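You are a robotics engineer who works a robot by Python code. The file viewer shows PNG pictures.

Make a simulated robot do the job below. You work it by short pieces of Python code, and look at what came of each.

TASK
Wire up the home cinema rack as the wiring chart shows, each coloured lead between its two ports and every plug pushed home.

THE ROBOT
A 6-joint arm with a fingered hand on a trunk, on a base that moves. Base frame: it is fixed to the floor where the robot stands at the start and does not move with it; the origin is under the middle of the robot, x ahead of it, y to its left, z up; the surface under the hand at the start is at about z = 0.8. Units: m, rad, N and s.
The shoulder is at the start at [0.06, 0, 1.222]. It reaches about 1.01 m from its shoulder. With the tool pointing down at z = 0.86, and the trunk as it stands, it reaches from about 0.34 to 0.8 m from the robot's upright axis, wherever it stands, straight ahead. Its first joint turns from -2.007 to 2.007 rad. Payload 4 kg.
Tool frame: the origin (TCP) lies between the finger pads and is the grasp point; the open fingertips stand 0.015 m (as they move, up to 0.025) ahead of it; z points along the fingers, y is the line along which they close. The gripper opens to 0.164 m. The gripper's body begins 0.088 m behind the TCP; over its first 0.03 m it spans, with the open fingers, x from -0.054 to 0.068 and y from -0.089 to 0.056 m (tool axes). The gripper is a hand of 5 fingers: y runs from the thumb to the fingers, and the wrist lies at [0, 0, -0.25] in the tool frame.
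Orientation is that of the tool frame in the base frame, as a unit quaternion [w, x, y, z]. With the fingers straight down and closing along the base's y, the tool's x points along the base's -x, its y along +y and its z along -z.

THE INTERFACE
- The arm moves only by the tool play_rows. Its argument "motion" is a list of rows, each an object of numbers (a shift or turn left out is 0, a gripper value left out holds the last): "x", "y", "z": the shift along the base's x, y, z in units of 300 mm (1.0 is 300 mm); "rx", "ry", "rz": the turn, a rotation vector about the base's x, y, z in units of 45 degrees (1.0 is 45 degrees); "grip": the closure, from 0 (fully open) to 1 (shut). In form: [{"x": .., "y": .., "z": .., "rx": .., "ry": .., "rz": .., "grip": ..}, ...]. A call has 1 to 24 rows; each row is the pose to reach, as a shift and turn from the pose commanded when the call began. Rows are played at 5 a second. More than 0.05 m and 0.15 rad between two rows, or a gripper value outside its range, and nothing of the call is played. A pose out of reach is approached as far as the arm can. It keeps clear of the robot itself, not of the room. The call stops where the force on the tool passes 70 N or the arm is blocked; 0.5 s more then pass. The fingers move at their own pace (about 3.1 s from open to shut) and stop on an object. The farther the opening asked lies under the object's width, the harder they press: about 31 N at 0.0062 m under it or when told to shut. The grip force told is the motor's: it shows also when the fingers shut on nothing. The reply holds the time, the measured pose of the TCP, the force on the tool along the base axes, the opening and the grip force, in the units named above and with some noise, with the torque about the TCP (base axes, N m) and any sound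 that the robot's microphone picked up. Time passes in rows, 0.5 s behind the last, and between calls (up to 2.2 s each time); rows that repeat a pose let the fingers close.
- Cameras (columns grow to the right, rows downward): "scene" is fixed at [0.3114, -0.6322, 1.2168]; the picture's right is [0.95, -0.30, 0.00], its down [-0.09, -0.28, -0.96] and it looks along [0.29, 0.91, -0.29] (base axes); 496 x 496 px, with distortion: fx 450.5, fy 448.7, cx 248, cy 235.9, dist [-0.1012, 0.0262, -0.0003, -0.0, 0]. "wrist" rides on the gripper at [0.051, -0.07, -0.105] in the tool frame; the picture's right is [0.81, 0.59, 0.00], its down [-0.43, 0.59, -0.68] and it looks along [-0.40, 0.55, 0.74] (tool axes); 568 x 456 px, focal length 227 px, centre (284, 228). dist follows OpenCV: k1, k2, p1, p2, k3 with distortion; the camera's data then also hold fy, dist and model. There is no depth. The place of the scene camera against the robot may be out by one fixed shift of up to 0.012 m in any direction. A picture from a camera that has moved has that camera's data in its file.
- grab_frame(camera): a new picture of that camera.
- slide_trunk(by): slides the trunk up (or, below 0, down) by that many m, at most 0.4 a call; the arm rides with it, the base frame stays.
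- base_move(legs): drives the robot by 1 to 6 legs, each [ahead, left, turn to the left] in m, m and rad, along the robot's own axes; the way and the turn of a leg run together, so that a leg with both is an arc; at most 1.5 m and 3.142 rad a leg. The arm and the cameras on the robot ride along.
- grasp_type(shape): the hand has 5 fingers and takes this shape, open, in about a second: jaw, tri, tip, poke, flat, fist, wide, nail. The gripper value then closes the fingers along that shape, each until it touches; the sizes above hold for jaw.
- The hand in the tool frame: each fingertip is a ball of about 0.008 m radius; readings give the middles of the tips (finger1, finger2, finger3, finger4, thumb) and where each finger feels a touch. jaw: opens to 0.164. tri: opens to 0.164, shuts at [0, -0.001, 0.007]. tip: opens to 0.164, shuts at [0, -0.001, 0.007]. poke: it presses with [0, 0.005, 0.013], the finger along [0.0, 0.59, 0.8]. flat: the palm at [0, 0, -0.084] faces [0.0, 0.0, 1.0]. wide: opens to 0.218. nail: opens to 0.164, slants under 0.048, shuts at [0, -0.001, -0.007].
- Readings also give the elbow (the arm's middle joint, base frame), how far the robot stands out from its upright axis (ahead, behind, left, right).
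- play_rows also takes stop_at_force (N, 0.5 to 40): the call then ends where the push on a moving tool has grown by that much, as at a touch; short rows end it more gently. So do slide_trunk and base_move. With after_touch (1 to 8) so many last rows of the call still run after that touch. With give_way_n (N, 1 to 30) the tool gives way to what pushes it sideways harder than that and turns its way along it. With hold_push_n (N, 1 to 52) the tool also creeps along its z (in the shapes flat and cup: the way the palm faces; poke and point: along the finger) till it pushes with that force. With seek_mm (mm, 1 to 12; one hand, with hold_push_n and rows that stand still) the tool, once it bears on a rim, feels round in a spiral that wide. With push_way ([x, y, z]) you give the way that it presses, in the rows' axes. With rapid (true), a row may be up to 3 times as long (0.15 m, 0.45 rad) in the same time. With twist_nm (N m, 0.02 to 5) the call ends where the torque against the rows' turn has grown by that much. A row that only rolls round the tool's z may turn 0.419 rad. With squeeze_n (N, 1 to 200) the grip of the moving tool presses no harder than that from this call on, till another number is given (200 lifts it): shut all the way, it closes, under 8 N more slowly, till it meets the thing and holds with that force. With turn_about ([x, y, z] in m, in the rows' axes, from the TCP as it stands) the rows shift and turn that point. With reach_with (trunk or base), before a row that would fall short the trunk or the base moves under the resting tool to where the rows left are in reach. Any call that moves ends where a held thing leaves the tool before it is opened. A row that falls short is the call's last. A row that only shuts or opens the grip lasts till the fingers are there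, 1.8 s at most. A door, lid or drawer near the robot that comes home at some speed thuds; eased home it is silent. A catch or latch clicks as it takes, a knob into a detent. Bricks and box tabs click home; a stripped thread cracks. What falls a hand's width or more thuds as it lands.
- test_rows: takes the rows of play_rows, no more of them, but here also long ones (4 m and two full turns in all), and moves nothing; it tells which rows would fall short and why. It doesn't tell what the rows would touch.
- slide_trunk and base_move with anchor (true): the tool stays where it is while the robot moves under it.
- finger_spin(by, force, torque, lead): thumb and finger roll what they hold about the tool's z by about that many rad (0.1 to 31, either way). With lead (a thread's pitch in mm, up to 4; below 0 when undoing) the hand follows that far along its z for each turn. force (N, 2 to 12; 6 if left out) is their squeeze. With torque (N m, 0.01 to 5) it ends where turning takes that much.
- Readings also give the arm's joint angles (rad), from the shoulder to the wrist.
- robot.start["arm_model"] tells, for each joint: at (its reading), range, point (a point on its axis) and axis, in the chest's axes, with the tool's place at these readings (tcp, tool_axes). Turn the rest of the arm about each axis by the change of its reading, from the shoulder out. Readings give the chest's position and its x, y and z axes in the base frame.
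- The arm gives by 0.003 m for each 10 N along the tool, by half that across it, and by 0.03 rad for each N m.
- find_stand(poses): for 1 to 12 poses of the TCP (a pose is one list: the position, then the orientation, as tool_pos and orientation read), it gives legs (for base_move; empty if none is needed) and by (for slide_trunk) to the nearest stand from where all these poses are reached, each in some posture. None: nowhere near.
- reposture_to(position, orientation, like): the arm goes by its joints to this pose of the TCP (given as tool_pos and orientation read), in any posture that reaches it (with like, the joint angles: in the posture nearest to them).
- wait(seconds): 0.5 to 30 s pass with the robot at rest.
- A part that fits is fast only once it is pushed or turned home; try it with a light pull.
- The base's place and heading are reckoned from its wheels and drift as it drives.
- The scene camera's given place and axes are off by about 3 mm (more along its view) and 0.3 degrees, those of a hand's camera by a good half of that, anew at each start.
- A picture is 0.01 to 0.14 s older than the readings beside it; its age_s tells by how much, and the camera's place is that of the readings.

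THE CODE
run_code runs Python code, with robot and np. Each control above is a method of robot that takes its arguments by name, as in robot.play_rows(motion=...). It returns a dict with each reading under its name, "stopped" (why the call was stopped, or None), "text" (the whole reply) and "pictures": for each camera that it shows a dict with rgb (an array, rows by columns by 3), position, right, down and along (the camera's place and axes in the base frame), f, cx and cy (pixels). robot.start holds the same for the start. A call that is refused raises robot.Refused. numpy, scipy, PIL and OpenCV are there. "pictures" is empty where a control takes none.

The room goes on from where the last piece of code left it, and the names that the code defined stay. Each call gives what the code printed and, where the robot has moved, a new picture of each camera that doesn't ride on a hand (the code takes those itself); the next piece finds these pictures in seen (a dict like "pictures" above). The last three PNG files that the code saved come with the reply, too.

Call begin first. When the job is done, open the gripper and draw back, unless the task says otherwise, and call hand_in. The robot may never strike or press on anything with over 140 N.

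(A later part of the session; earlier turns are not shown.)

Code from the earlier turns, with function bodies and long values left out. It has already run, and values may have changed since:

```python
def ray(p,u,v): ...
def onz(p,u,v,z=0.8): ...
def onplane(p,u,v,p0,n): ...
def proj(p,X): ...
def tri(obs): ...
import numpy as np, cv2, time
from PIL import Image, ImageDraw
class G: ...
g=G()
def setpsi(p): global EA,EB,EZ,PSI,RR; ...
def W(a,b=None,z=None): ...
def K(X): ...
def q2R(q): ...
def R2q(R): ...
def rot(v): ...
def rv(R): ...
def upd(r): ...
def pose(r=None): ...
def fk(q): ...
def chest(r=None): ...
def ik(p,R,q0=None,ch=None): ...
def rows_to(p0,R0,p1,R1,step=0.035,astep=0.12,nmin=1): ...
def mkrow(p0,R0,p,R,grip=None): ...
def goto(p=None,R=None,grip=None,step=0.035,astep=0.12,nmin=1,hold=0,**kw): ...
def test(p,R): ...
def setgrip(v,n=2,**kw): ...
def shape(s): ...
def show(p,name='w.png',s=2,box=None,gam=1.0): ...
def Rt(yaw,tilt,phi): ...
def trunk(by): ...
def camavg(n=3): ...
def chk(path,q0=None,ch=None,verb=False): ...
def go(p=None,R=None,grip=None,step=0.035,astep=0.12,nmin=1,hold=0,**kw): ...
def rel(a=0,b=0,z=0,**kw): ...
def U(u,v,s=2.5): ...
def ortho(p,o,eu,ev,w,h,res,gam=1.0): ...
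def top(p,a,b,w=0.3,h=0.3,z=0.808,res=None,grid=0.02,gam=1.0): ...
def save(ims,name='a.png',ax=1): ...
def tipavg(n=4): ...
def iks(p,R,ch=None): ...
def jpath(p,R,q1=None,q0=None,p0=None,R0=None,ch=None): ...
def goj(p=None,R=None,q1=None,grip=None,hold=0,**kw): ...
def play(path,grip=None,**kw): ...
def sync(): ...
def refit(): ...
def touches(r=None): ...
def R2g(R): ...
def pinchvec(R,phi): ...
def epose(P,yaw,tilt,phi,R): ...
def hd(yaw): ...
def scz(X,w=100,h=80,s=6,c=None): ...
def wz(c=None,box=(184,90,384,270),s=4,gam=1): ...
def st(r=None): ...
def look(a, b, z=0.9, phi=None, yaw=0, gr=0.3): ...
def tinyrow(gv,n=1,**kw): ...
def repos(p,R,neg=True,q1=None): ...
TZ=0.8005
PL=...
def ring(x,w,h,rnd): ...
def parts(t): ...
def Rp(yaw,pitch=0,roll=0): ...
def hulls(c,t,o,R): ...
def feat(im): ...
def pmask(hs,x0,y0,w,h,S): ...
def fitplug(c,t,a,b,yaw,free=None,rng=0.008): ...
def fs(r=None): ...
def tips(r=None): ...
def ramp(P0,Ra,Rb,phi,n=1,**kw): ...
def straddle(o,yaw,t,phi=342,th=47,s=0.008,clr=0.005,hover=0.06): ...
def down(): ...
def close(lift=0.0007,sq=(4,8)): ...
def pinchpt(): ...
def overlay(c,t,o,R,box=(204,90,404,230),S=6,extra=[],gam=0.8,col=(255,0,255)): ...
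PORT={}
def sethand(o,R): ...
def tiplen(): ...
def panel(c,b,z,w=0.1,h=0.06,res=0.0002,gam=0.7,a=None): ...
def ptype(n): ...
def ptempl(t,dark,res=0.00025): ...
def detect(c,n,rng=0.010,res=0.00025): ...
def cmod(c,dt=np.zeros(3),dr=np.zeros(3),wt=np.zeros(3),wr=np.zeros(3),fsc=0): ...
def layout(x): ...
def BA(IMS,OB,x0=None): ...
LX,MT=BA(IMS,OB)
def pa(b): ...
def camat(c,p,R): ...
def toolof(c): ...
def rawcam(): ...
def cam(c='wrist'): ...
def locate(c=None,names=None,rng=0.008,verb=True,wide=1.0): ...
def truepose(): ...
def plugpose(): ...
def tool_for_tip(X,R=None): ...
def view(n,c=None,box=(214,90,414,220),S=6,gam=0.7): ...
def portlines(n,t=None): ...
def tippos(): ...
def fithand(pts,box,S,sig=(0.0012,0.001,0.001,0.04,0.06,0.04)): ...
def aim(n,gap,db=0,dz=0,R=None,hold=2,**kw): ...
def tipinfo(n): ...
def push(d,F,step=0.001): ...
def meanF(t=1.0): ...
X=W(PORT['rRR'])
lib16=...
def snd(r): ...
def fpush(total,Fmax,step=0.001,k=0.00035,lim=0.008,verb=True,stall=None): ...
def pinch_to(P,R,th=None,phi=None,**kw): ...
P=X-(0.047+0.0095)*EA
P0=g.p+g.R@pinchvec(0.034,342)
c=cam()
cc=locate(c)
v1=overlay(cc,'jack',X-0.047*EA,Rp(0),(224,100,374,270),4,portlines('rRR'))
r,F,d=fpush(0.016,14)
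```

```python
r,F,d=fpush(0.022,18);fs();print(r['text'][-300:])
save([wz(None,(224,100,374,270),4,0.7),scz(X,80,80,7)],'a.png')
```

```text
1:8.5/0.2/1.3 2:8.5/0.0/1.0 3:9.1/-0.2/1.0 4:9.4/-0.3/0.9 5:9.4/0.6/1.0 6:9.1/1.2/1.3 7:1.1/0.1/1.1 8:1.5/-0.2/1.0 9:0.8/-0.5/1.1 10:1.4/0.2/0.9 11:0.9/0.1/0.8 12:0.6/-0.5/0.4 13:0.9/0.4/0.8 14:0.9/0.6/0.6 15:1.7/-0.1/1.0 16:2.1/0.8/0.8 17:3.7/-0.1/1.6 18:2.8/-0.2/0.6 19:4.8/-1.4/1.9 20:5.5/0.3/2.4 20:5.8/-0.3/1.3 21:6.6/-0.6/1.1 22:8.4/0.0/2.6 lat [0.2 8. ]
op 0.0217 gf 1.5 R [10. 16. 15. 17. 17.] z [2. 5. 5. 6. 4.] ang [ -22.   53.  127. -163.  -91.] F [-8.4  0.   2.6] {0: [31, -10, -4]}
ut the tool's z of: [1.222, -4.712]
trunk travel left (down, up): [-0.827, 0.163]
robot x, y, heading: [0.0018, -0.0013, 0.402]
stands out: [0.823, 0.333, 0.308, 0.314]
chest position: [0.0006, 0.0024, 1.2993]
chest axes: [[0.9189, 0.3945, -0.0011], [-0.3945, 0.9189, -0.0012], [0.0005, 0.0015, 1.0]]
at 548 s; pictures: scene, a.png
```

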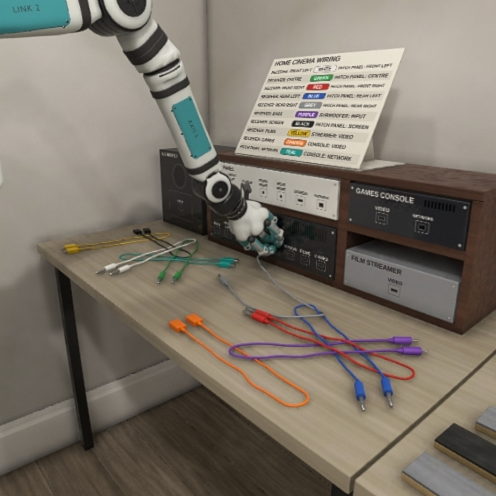

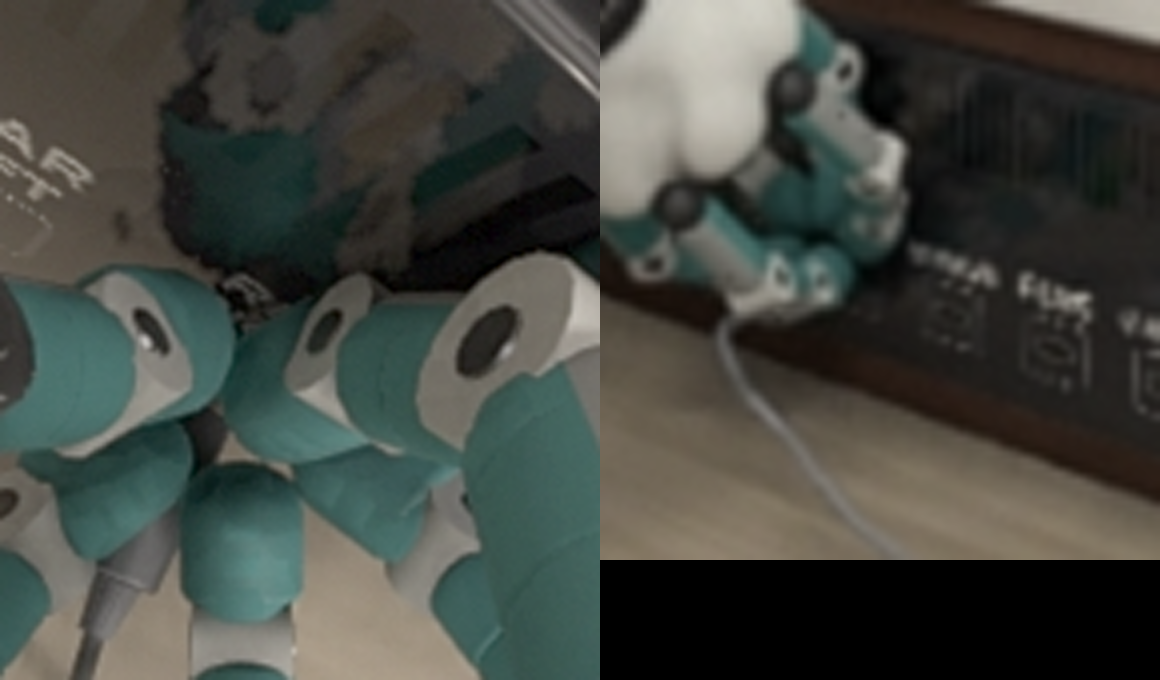

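```python
rel(a=-0.02,z=0.002,step=0.005,hold=1);setgrip(R2g(0.036),3);rel(a=-0.02,hold=2)
c=cam();cc=locate(c)
save([overlay(cc,'jack',X-(0.032+0.005)*EA,Rp(0),(224,100,374,270),5,portlines('rRR')),scz(X,80,80,7)],'a.png')
```

```text
loc ['rFR', 'rRL', 'rRR'] off [-1.2  0.8 -2.5] rot [-1.4  1.1  1.4] vs reading [ 0.1  0.4 -0.9] res 0.06
at 551 s; pictures: scene, a.png
```

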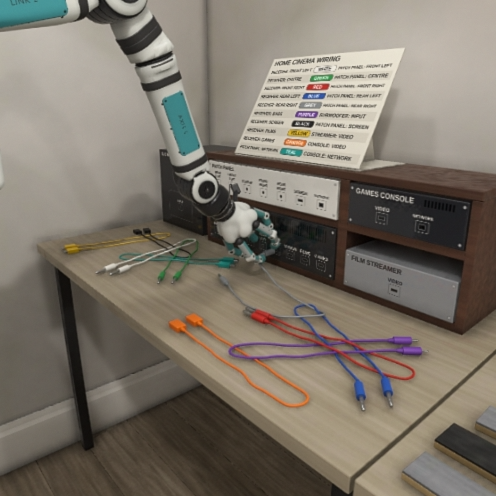

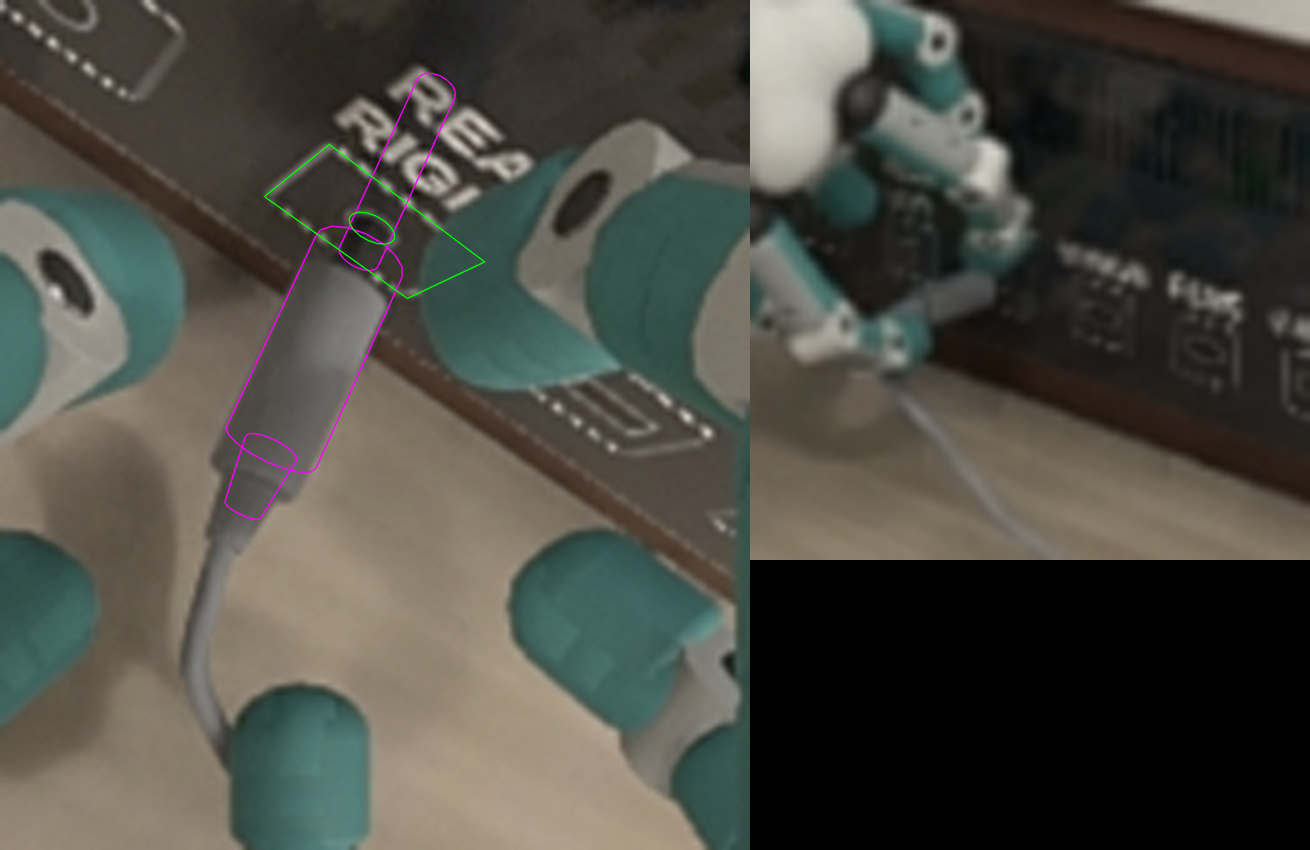

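```python
lib17=r'''
def ring_to(P,th,phi=None,**kw):
    R1=Rt(np.degrees(-LX[1]),th,phi or g.phi);return go(P-R1@np.array([0,0,0.007])-g.off,R1,**kw)
'''
open('lib.py','a').write(lib17);exec(lib17)
rear=X-(0.032+0.009)*EA
ring_to(rear-0.02*EA+[0,0,0.008],70,hold=1,step=0.01,astep=0.06);st()
ring_to(rear-0.0125*EA,70,hold=2,step=0.01,grip=R2g(0.028));st()
c=cam();cc=locate(c);ring_to(rear-0.0125*EA,70,hold=1)
v1=overlay(cc,'jack',rear,Rp(0),(224,110,374,280),4,portlines('rRR'))
setgrip(R2g(0.016),3,squeeze_n=2);setgrip(1.0,1,squeeze_n=3);fs();print(meanF())
save([v1,wz(None,(224,110,374,280),4,0.7),scz(X,80,80,7)],'a.png')
```

```text
t 553.5 abz [0.7531 0.0731 0.8579] F [0.4 0.8 1.5] open 0.0552 gf 0.0 q [-0.17  1.35  1.61  0.18 -1.04  1.86]
t 554.8 abz [0.7608 0.0707 0.8506] F [-0.7 -0.6  0.2] open 0.04 gf 0.0 q [-0.16  1.38  1.57  0.18 -1.03  1.85]
loc ['rFR', 'rRL', 'rRR'] off [-1.1  0.8 -2. ] rot [0.9 5.1 1.4] vs reading [ 1.5 -0.8 -0.8] res 0.03
op 0.0 gf 3.1 R [ 9. 10. 10. 10.  8.] z [10. 11. 11. 11.  8.] ang [ -14.   56.  123. -159.  -92.] F [-2.2 -0.3  0.4] {0: [4, -1, 13], 1: [3, 2, 12], 2: [-2, 2, 12], 3: [-4, 0, 13]}
[-7.3898 -0.6016  2.18  ]
at 560 s; pictures: scene, a.png
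```

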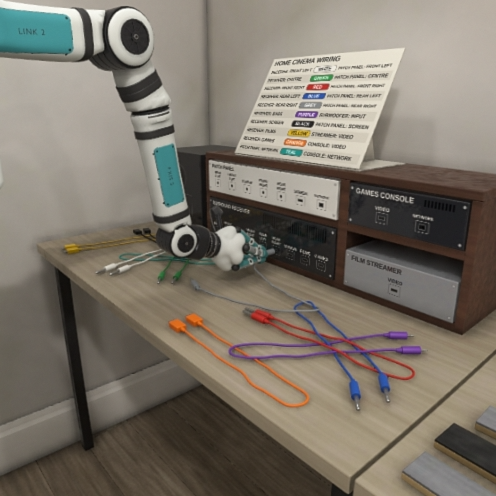

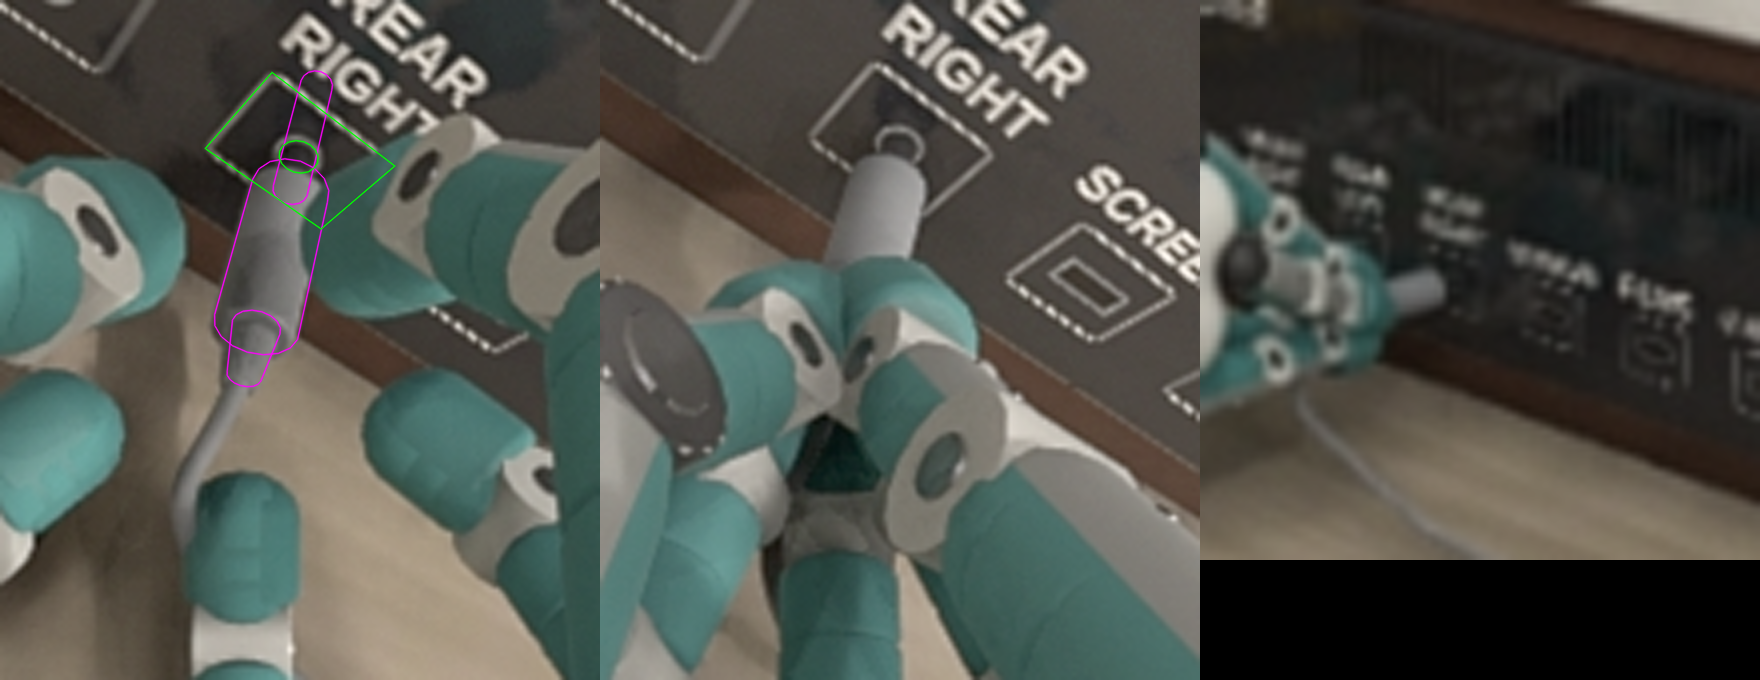

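```python
r,F,d=fpush(0.018,25,lim=0.003,k=0.0002);fs()
c=cam();cc=locate(c)
save([overlay(cc,'jack',X-0.032*EA,Rp(0),(224,110,374,280),5,portlines('rRR')),scz(X,80,80,7)],'a.png')
```

```text
1:8.6/-0.6/2.5 1:9.2/-0.3/2.5 2:10.0/-0.8/1.7 3:10.1/-0.7/1.8 4:11.6/-0.5/1.7 5:8.7/-0.3/0.4 6:9.2/-0.3/0.5 7:9.6/-0.1/0.8 8:8.9/-0.3/-0.4 9:9.4/-0.2/0.1 10:9.2/-0.2/-0.0 11:9.3/-0.6/0.2{'heard': 'snap'} lat [-0.5  2.3]
op 0.0 gf 3.0 R [ 9.  8.  9. 10.  8.] z [12. 11. 11. 12.  8.] ang [ -20.   56.  127. -157.  -92.] F [-9.3 -0.6  0.2] {0: [4, -2, 12], 1: [2, 2, 12], 2: [-3, 2, 12], 3: [-4, -2, 13], 4: [0, -3, 10]}
loc ['rFR', 'rRL', 'rSCREEN', 'rFILMS', 'rGAMES'] off [-5.   1.1 -2.4] rot [-1.   9.4  0.8] vs reading [-0.  -0.5  0.8] res 0.12
at 575 s; pictures: scene, a.png
```

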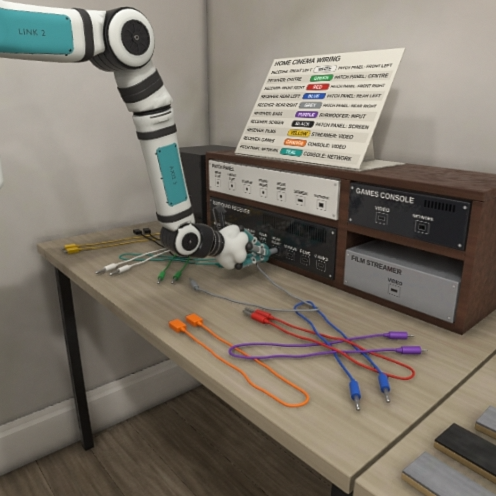

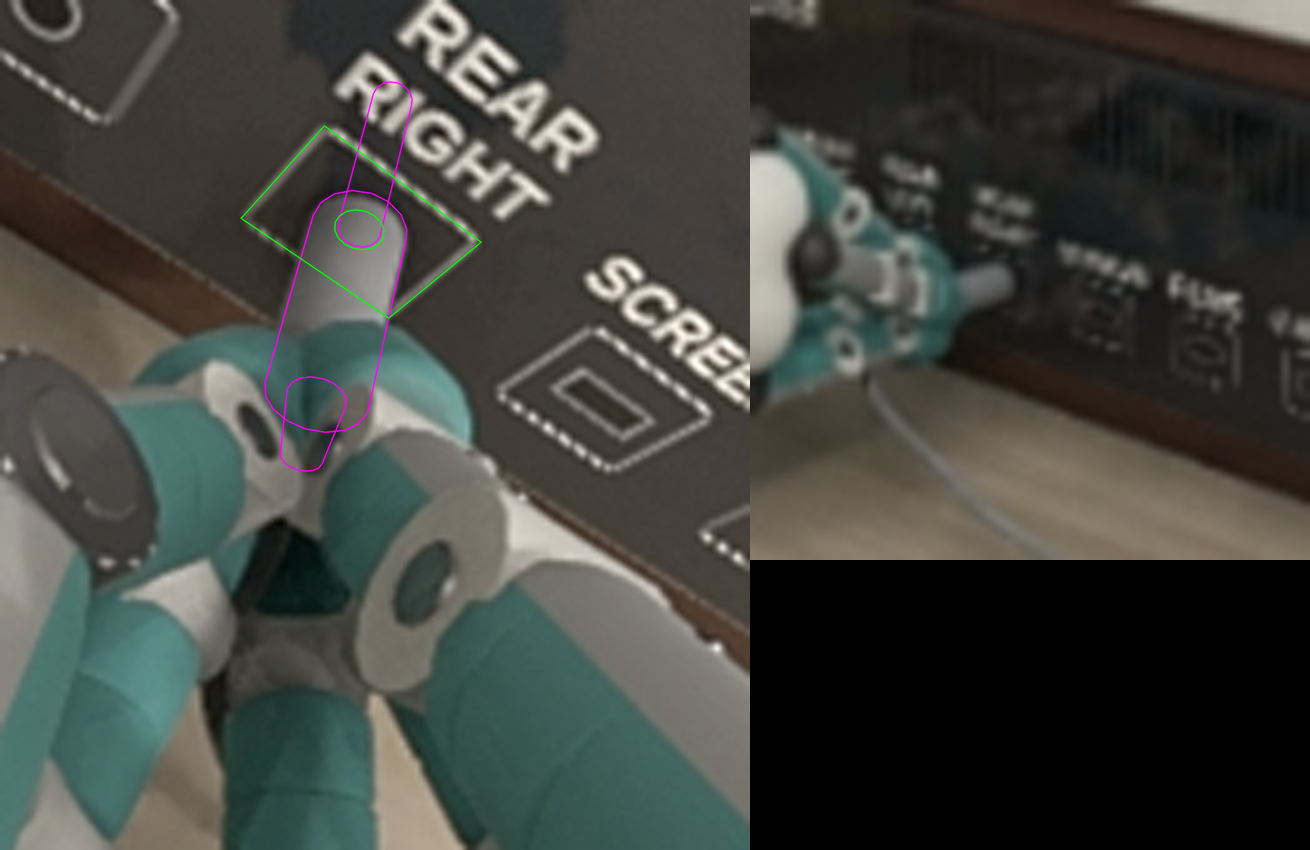

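```python
r,F,d=fpush(0.005,16,lim=0.002,k=0.0002)
rel(a=-0.006,step=0.003,hold=1);print(meanF(0.5))
setgrip(R2g(0.03),3);fs();rel(a=-0.015,z=0.012,hold=2,step=0.01);fs()
c=cam();cc=locate(c)
save([overlay(cc,'jack',X-0.032*EA,Rp(0),(204,110,354,280),5,portlines('rRR')),scz(X,80,80,7)],'a.png')
go(g.p+W(-0.08,0,0.1),Rt(0,46,342),grip=0.3);st()
```

```text
1:9.5/-0.6/0.6 2:9.6/-0.2/0.6 3:12.4/-0.1/1.7 4:13.2/-0.4/0.4 5:14.2/0.1/1.6 lat [-0.2  0.6]
[-4.4292 -0.2559 -0.88  ]
op 0.0448 gf 0.0 R [29. 31. 33. 30. 30.] z [7. 6. 7. 6. 7.] ang [ -19.   53.  126. -162.  -90.] F [ 0.2 -0.   0.8] {}
op 0.0442 gf 0.1 R [29. 31. 29. 30. 30.] z [7. 6. 7. 6. 7.] ang [ -19.   53.  124. -162.  -90.] F [ 0.  -0.1  0.4] {}
loc ['rFR', 'rRL', 'rSCREEN'] off [-1.3  1.4 -0.6] rot [-1.1  2.   3.3] vs reading [-0.6  0.3  1.2] res 0.09
t 587.6 abz [0.6754 0.0713 0.9646] F [0.4 0.2 0.1] open 0.1118 gf 0.1 q [-0.17  0.81  2.03  0.24 -0.51  1.79]
at 588 s; pictures: scene, a.png
```

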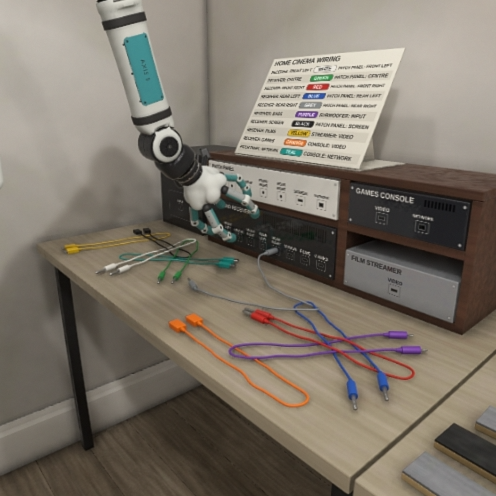

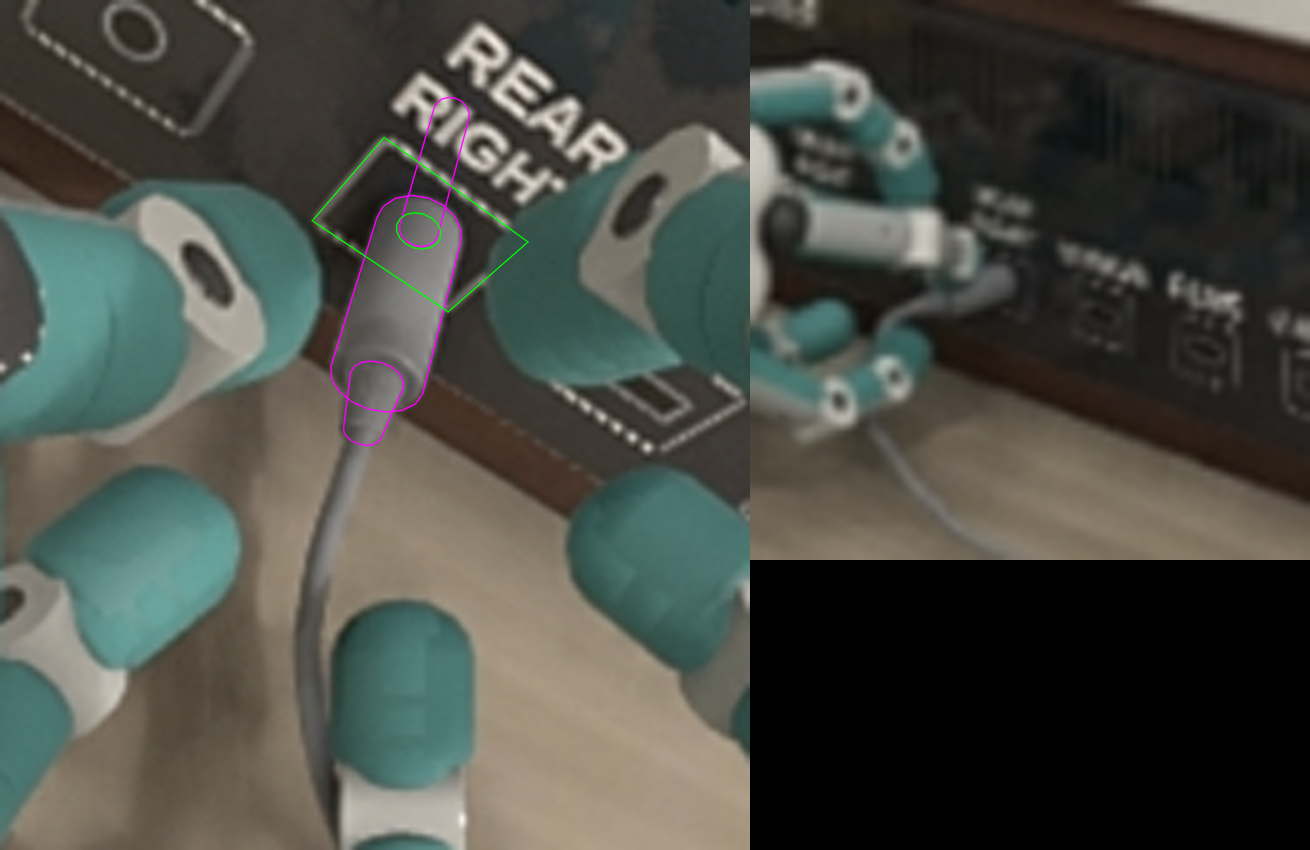

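```python
lib18=r'''
def widemask():
    m=np.zeros((456,568),np.uint8)
    pts=np.array([(105,0),(1360,0),(1245,45),(1205,200),(1135,290),(1140,370),(965,740),(920,800),(920,850),(760,865),(750,775),(670,775),(665,880),(515,875),(505,790),(475,735),(280,380),(305,320),(205,185),(130,30)])/2.5
    cv2.fillPoly(m,[pts.astype(np.int32)],255);return m
WM=widemask()
def mosaic(cs,a0,a1,b0,b1,res=0.0007,z=0.804,grid=0.05,gam=0.85):
    w,h=b1-b0,a1-a0;o=W((a0+a1)/2,(b0+b1)/2,z);acc=None
    nu,nv=int(w/res),int(h/res);uu,vv=np.meshgrid((np.arange(nu)-nu/2+.5)*res,-(np.arange(nv)-nv/2+.5)*res)
    best=np.full((nv,nu),9.);acc=np.zeros((nv,nu,3),np.uint8)
    for c in cs:
        im=ortho(c,o,-EB,EA,w,h,res,gam);mk=ortho(dict(c,rgb=WM),o,-EB,EA,w,h,res)>200
        k=K(c['position']-o);d=np.hypot(-uu-k[1],vv-k[0]);use=mk&(d<best);acc[use]=im[use];best[use]=d[use]
    im=Image.fromarray(acc);d=ImageDraw.Draw(im,'RGBA')
    for k in range(int(np.ceil(b0/grid)),int(np.floor(b1/grid))+1):
        x=(b1-k*grid)/res;d.line([x,0,x,nv],fill=(0,0,255,45));d.text((x+2,2),'%d'%round(k*grid*1000),fill=(255,255,0,255))
    for k in range(int(np.ceil(a0/grid)),int(np.floor(a1/grid))+1):
        y=(a1-k*grid)/res;d.line([0,y,nu,y],fill=(0,0,255,45));d.text((2,y-11),'%d'%round(k*grid*1000),fill=(255,255,0,255))
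    return np.array(im)
def survey(pts,z=1.03,yaw=0,th=44):
    cs=[]
    if g.p[2]<z-0.01: go(g.p+[0,0,z-g.p[2]])
    if g.last['shape']!='wide' or g.last['opening']<0.2: shape('wide');setgrip(0,1,squeeze_n=200)
    for a,b in pts:
        goj(W(a,b,z),Rt(yaw,th,342),hold=2);cs.append(cam())
    return cs
'''
open('lib.py','a').write(lib18);exec(lib18)
go(g.p+W(-0.05,0,0.03))
MS=survey([(0.62,0.33),(0.62,0.13),(0.62,-0.07),(0.62,-0.27),(0.5,-0.27),(0.5,-0.1)])
save(mosaic(MS,0.37,0.84,-0.5,0.55),'a.png')
```

```text
at 602 s; pictures: scene, a.png
```

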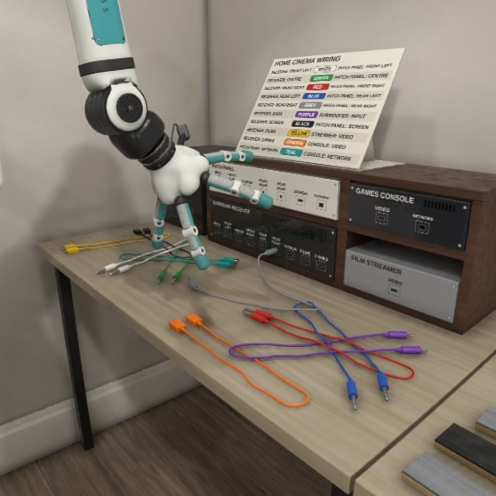

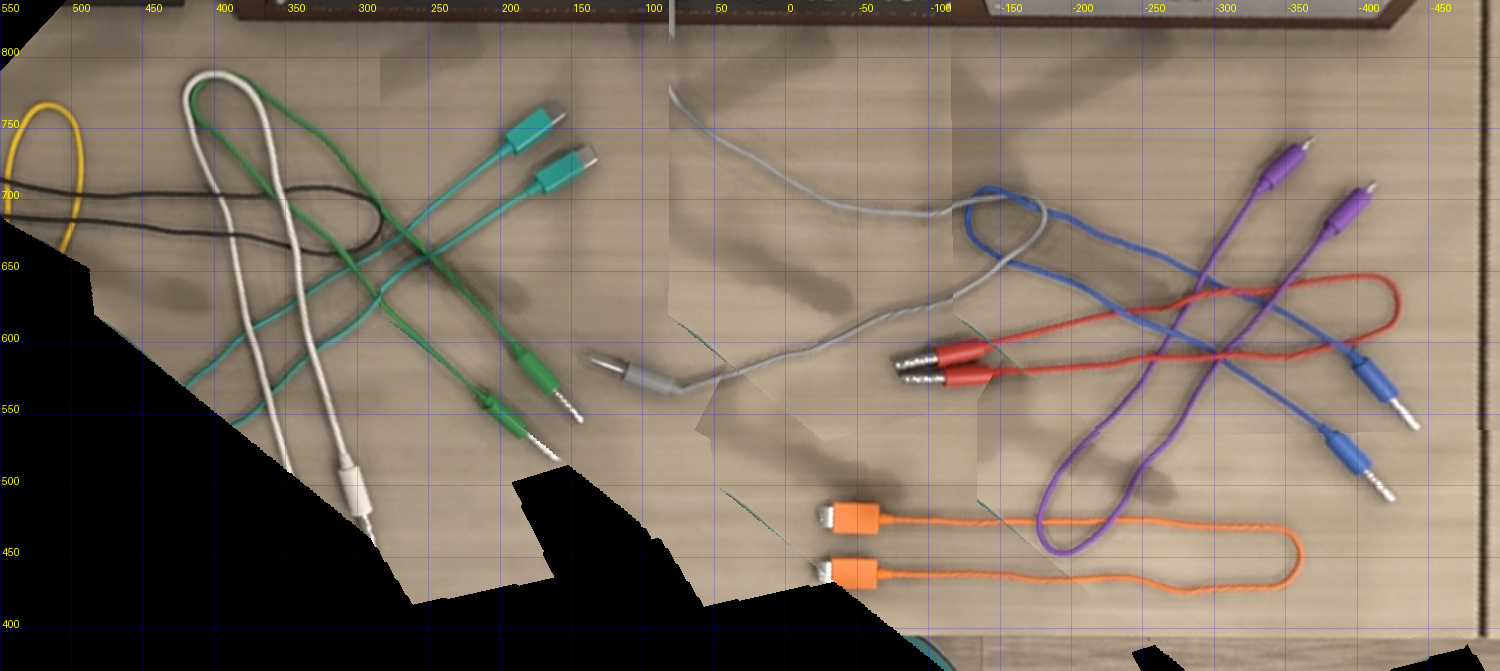

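```python
MS+=survey([(0.63,-0.2),(0.6,-0.31)],z=0.95)
save([mosaic(MS[-2:],0.55,0.73,-0.43,-0.1,res=0.00025,grid=0.5)],'a.png')
save([mosaic(MS[:2],0.55,0.81,0.2,0.45,res=0.0003,grid=0.5)],'b.png')
```

```text
at 607 s; pictures: scene, a.png, b.png
```

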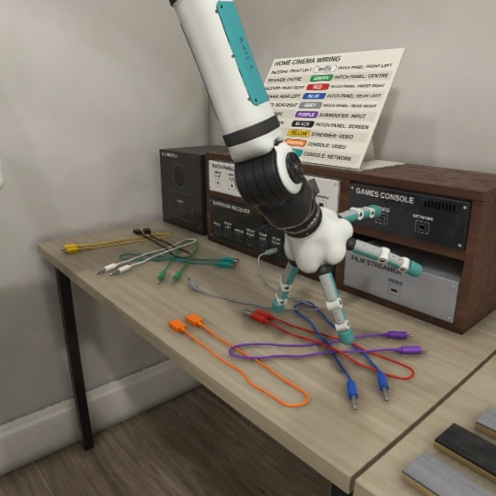

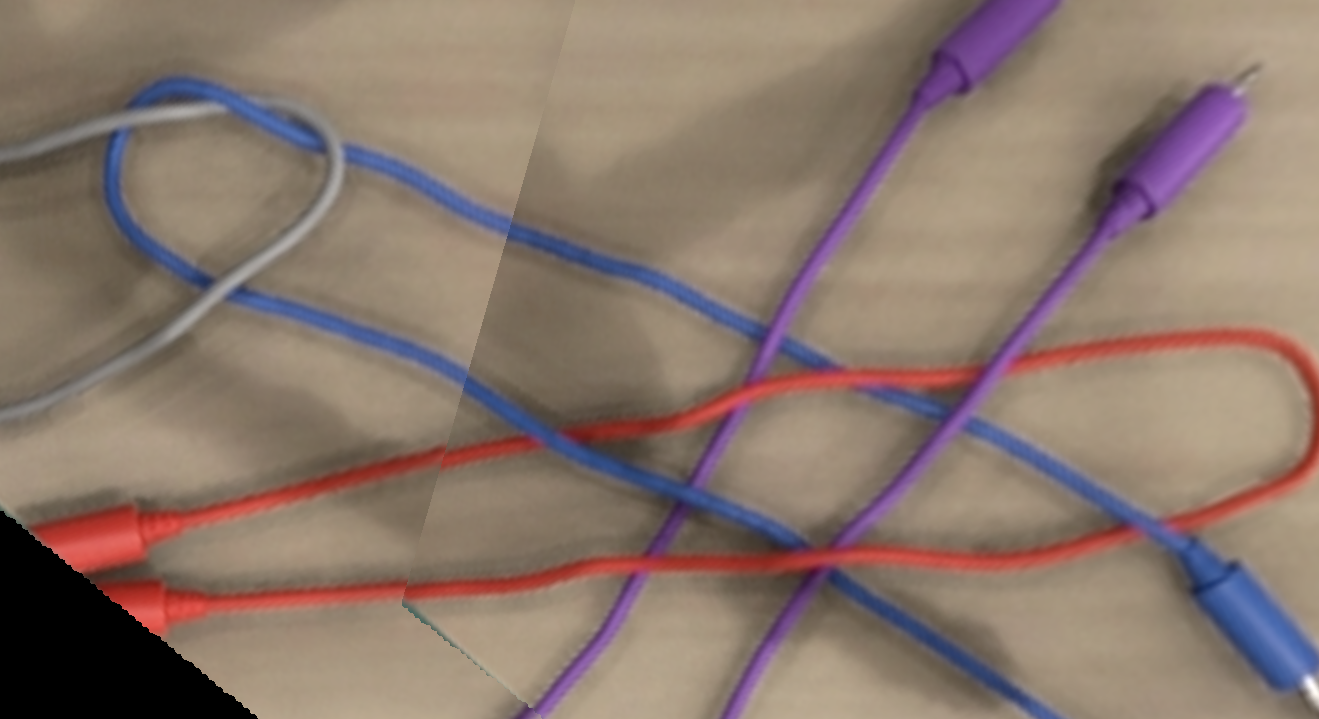

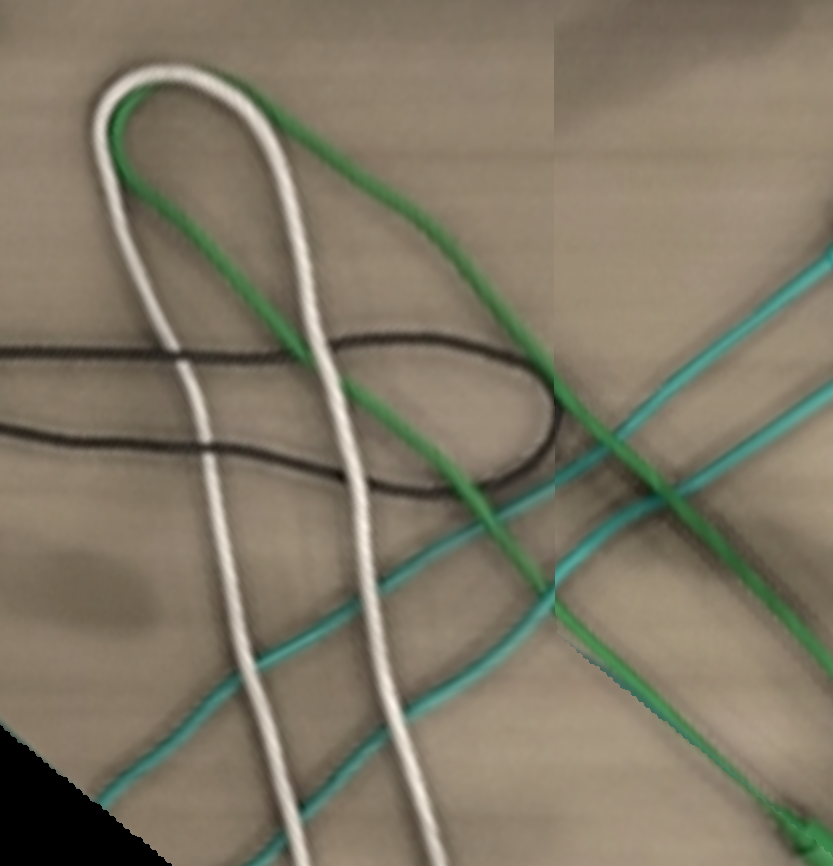

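```python
lib19=r'''
def lowtip():
    T=g.p+tips()@g.R.T;return T
def drag(X,D,yaw,th=36,F=2.5,top=0.012,phi=342):
    """press the shut fingertips on the point X (top of a plug) and slide it by D"""
    if g.last['shape']!='jaw': shape('jaw')
    R=Rt(yaw,th,phi);v=pinchvec(0.014,phi);p=np.array([X[0],X[1],TZ+top+0.008])-R@v
    goj(p+[0,0,max(0.06,g.p[2]-p[2]-0.05)],R,grip=R2g(0.02),squeeze_n=200);go(p+[0,0,0.012],grip=R2g(0.014),hold=3,squeeze_n=2)
    pb,Rb=g.p.copy(),g.R.copy();r=go(p-[0,0,0.006],step=0.0015,stop_at_force=F);g.R=Rb;g.p=np.array([pb[0],pb[1],g.p[2]])
    print('pressed at',round(g.p[2]-p[2],4),meanF(0.5));rel(z=-0.001,hold=4);fs()
    for d in (D if isinstance(D,list) else [D]): go(g.p+d,step=0.008,hold=3);fs()
    rel(z=0.05,step=0.01)
'''
open('lib.py','a').write(lib19);exec(lib19)
o,yw=fitplug(MS[5],'hdmi',0.439,-0.046,89);V=[g.vis]
go(W(0.5,-0.1,1.0),Rt(30,40,342))
drag(o+0.02*hd(yw),W(0.012,0.12,0),yw)
cs=survey([(0.47,0.06)],z=0.96,yaw=60)
V.append(top(cs[0],0.47,0.03,0.24,0.16,res=0.0003));save(V,'a.png')
```

```text
fit hdmi rear [ 0.4388 -0.0652  0.8065] yaw 88.0 q 0.91 {}
STOP: stopped in row 11: the force on the tool changed by as much as was asked; the commanded pose now lies on the row's line, as far along as the tool got
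pressed at -0.0004 [-0.0994 -0.3496  0.69  ]
op 0.012 gf 0.0 R [13. 13. 14. 13. 14.] z [7. 7. 7. 7. 7.] ang [ -18.   51.  126. -162.  -88.] F [-0.4  0.1  2. ] {2: [-15, 13, 11], 3: [-19, -1, 11]}
op 0.0121 gf 0.0 R [13. 13. 15. 14. 14.] z [7. 7. 7. 7. 7.] ang [ -18.   51.  126. -165.  -88.] F [ 0.2 -0.   0.1] {}
at 628 s; pictures: scene, a.png
```

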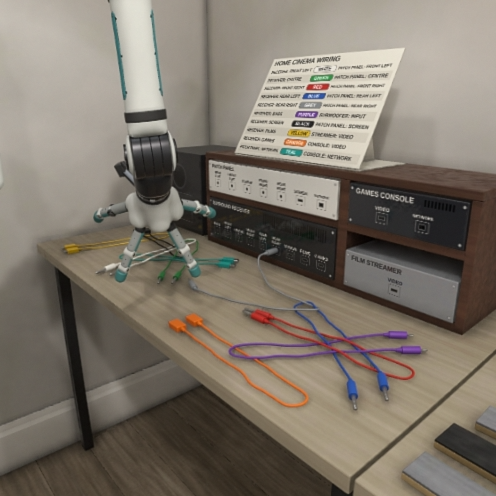

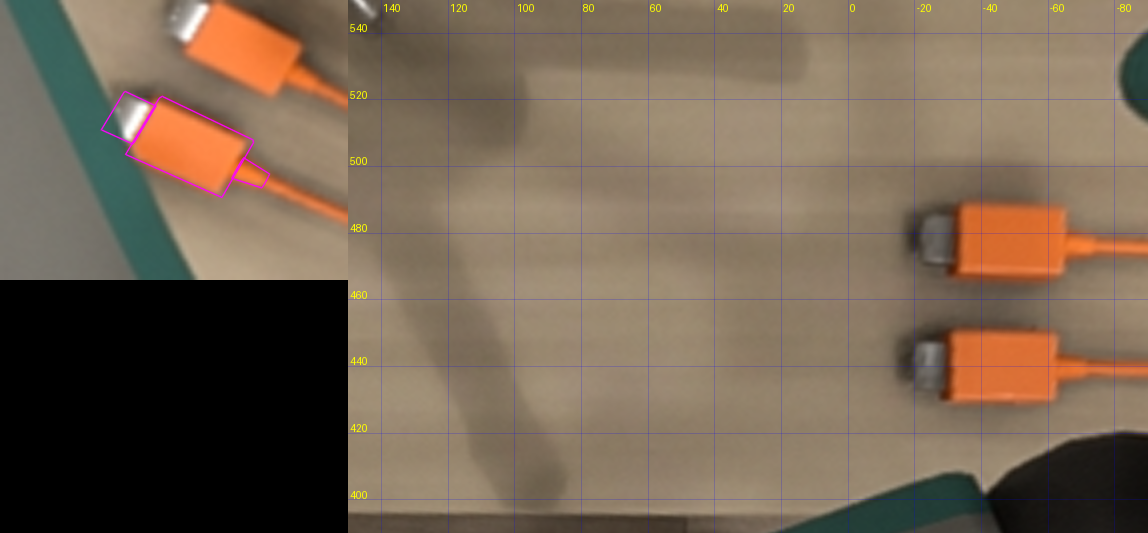

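```python
lib20=r'''
def straddle(o,yaw,t,phi=342,th=47,s=0.008,clr=0.005,hover=0.06,w=None):
    g.t,g.phi,g.th,g.s,g.yaw=t,phi,th,s,yaw;g.w=w or PL[t]['w']
    g.Ro=(g.w/2+0.008+clr)/0.588
    P=o+s*hd(yaw);P[2]=TZ+0.0085;g.P=P
    p1,R1=epose(P,yaw,th,phi,g.Ro)
    if g.last['shape']!='jaw': shape('jaw')
    goj(p1+[0,0,max(hover,g.p[2]-p1[2]-0.04)],R1,grip=R2g(g.Ro+0.002),squeeze_n=200)
    go(p1+[0,0,0.034],hold=2);go(p1+[0,0,0.026],hold=2)
    go(p1+[0,0,0.02],grip=R2g(g.Ro),hold=2,squeeze_n=2)
    g.res=g.res[-5:];m=refit();go(p1+[0,0,0.016],R1,hold=1)
def close(lift=0.0007,sq=(4,8),over=0.0015):
    P0=g.p+g.R@pinchvec(g.Ro,g.phi)+[0,0,lift];Rc=(g.w/2+0.0065)/0.588
    Rs=np.linspace(g.Ro,Rc-over,int(np.ceil((g.Ro-Rc+over)/0.0035))+1)
    for Ra,Rb in zip(Rs,Rs[1:]): ramp(P0,Ra,Rb,g.phi,squeeze_n=2)
    fs()
    if sq is None: return
    setgrip(R2g(Rs[-1]-0.003),3);setgrip(1.0,1);fs()
    for x in sq: setgrip(1.0,1,squeeze_n=x)
    fs()
'''
open('lib.py','a').write(lib20);exec(lib20)
o,yw=fitplug(cs[0],'hdmi',0.44,-0.045,89)
straddle(o,yw,'hdmi',s=-0.011,w=0.006,clr=0.0035);down();V=[wz(None,(204,110,384,290),3)]
close(sq=None,over=0.0005);V.append(wz(None,(204,110,384,290),3))
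go(g.p+0.03*hd(yw),step=0.006,hold=2);fs();V.append(wz(None,(204,110,384,290),3));save(V,'a.png')
```

```text
fit hdmi rear [ 0.4398 -0.0633  0.8065] yaw 88.9 q 0.84 {}
STOP: stopped in row 13: the force on the tool changed by as much as was asked; the commanded pose now lies on the row's line, as far along as the tool got
pinch height 0.8089
op 0.0323 gf 0.1 R [23. 25. 24. 25. 25.] z [7. 7. 6. 6. 6.] ang [ -15.   53.  125. -162.  -90.] F [ 0.7 -0.2  0.6] {}
op 0.0194 gf 2.0 R [16. 16. 15. 16. 16.] z [6. 6. 7. 5. 6.] ang [ -19.   55.  124. -161.  -90.] F [-0.   0.4  0.5] {2: [-12, 7, 8], 3: [-13, 2, 9]}
op 0.0193 gf 2.1 R [16. 15. 15. 16. 15.] z [6. 5. 7. 5. 6.] ang [ -19.   53.  124. -161.  -92.] F [ 0.5 -0.1  0.1] {2: [-12, 7, 9], 3: [-13, 1, 9]}
at 641 s; pictures: scene, a.png
```

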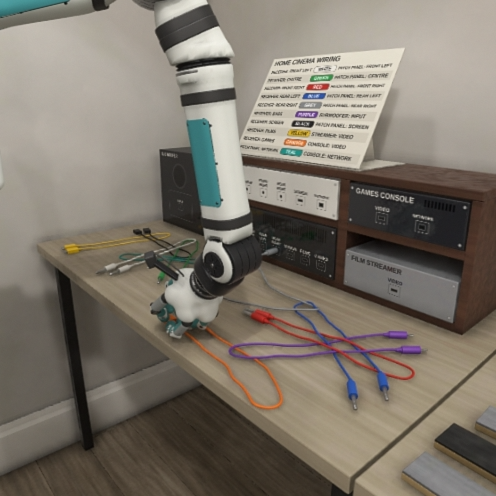

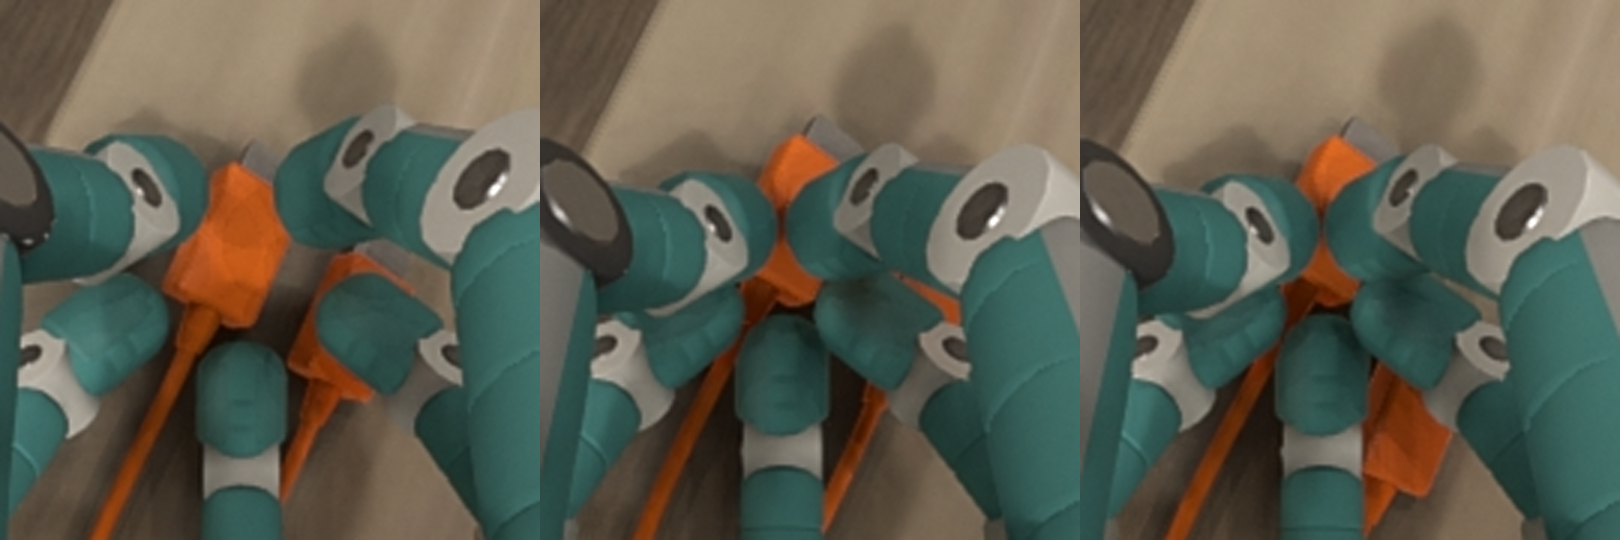

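```python
rel(z=0.002);go(g.p+0.07*hd(yw)+W(0.02,0,0),step=0.01,hold=2);fs()
Pp=g.p+g.R@pinchpt();print(K(Pp));sethand(Pp+0.0085*hd(yw)-[0,0,0.0015],Rp(yw));g.off=np.zeros(3);g.offr=np.zeros(3)
BX=(214,120,374,280)
V=[view(None,None,BX,3)]
rel(z=0.015,step=0.005,hold=2);fs();V.append(view(None,None,BX,3))
for sq in [4,8,16]:
    setgrip(1.0,1,squeeze_n=sq);fs();V.append(view(None,None,BX,3))
    if g.last['opening']<0.002:break
save(V[:3],'a.png');save(V[3:] or V[-1:],'b.png')
```

```text
op 0.0193 gf 1.7 R [16. 15. 16. 15. 14.] z [6. 5. 6. 5. 6.] ang [ -19.   53.  126. -157.  -90.] F [-0.1 -0.4  0.5] {}
[0.4611 0.0248 0.8133]
op 0.0151 gf 0.1 R [16. 15. 15. 16. 15.] z [7. 7. 7. 7. 6.] ang [ -15.   56.  126. -163.  -89.] F [0.1 0.4 0.3] {}
op 0.0 gf 3.9 R [10. 10.  9.  9. 10.] z [ 9. 11. 11. 10.  8.] ang [ -22.   52.  125. -161.  -91.] F [ 0.1  0.1 -0.2] {}
at 647 s; pictures: scene, a.png, b.png
```

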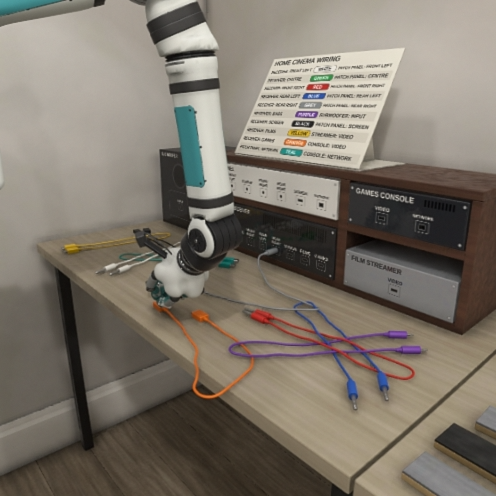

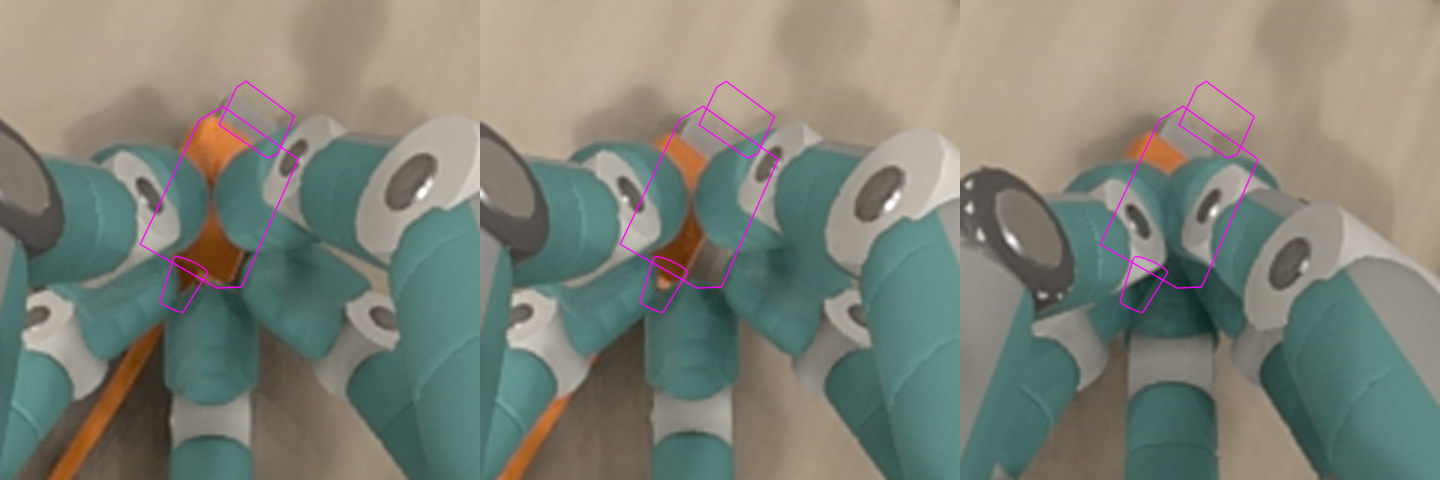

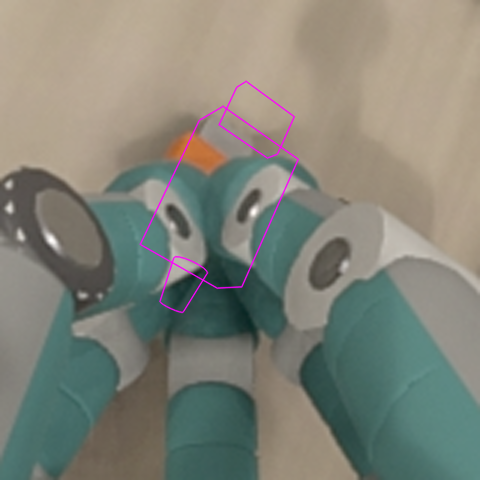

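```python
lib21=r'''
def peek(a,b,yaw,t,z=0.92,th=45,**kw):
    """hover with the camera on top, fit the plug whose middle is near a,b"""
    if g.p[2]<z-0.03: go(g.p+[0,0,z-0.03-g.p[2]],step=0.02)
    if g.last['shape']!='jaw': shape('jaw')
    goj(W(a,b,z)+0.01*hd(yaw),Rt(yaw,th,342),grip=0.3,hold=3,squeeze_n=200)
    c=cam();g.c=c;return fitplug(c,t,a,b,yaw,**kw)
def lifted(sq=16):
    rel(z=0.015,step=0.005);setgrip(1.0,1,squeeze_n=sq);rel(z=0.015,hold=3);fs()
    T=np.mean([pinchpt()],0);Pp=g.p+g.R@T;sethand(Pp-g.s*hd(g.yaw)-[0,0,0.0085+0.0005-PL[g.t]['h']/2],Rp(g.yaw));g.off=np.zeros(3);g.offr=np.zeros(3)
'''
open('lib.py','a').write(lib21);exec(lib21)
o,yw=peek(0.461,0.048,85,'hdmi');V=[g.vis]
straddle(o,yw,'hdmi',s=0.006,clr=0.004);down();c=cam();V.append(overlay(c,'hdmi',o,Rp(yw),BX,3))
save(V,'a.png')
```

```text
fit hdmi rear [0.4597 0.0353 0.8065] yaw 84.6 q 0.91 {}
STOP: stopped in row 13: the force on the tool changed by as much as was asked; the commanded pose now lies on the row's line, as far along as the tool got
pinch height 0.8078
op 0.0596 gf 0.1 R [38. 38. 38. 38. 39.] z [6. 8. 6. 6. 7.] ang [ -18.   55.  127. -162.  -90.] F [-0.5 -0.1  0.3] {}
at 656 s; pictures: scene, a.png
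```

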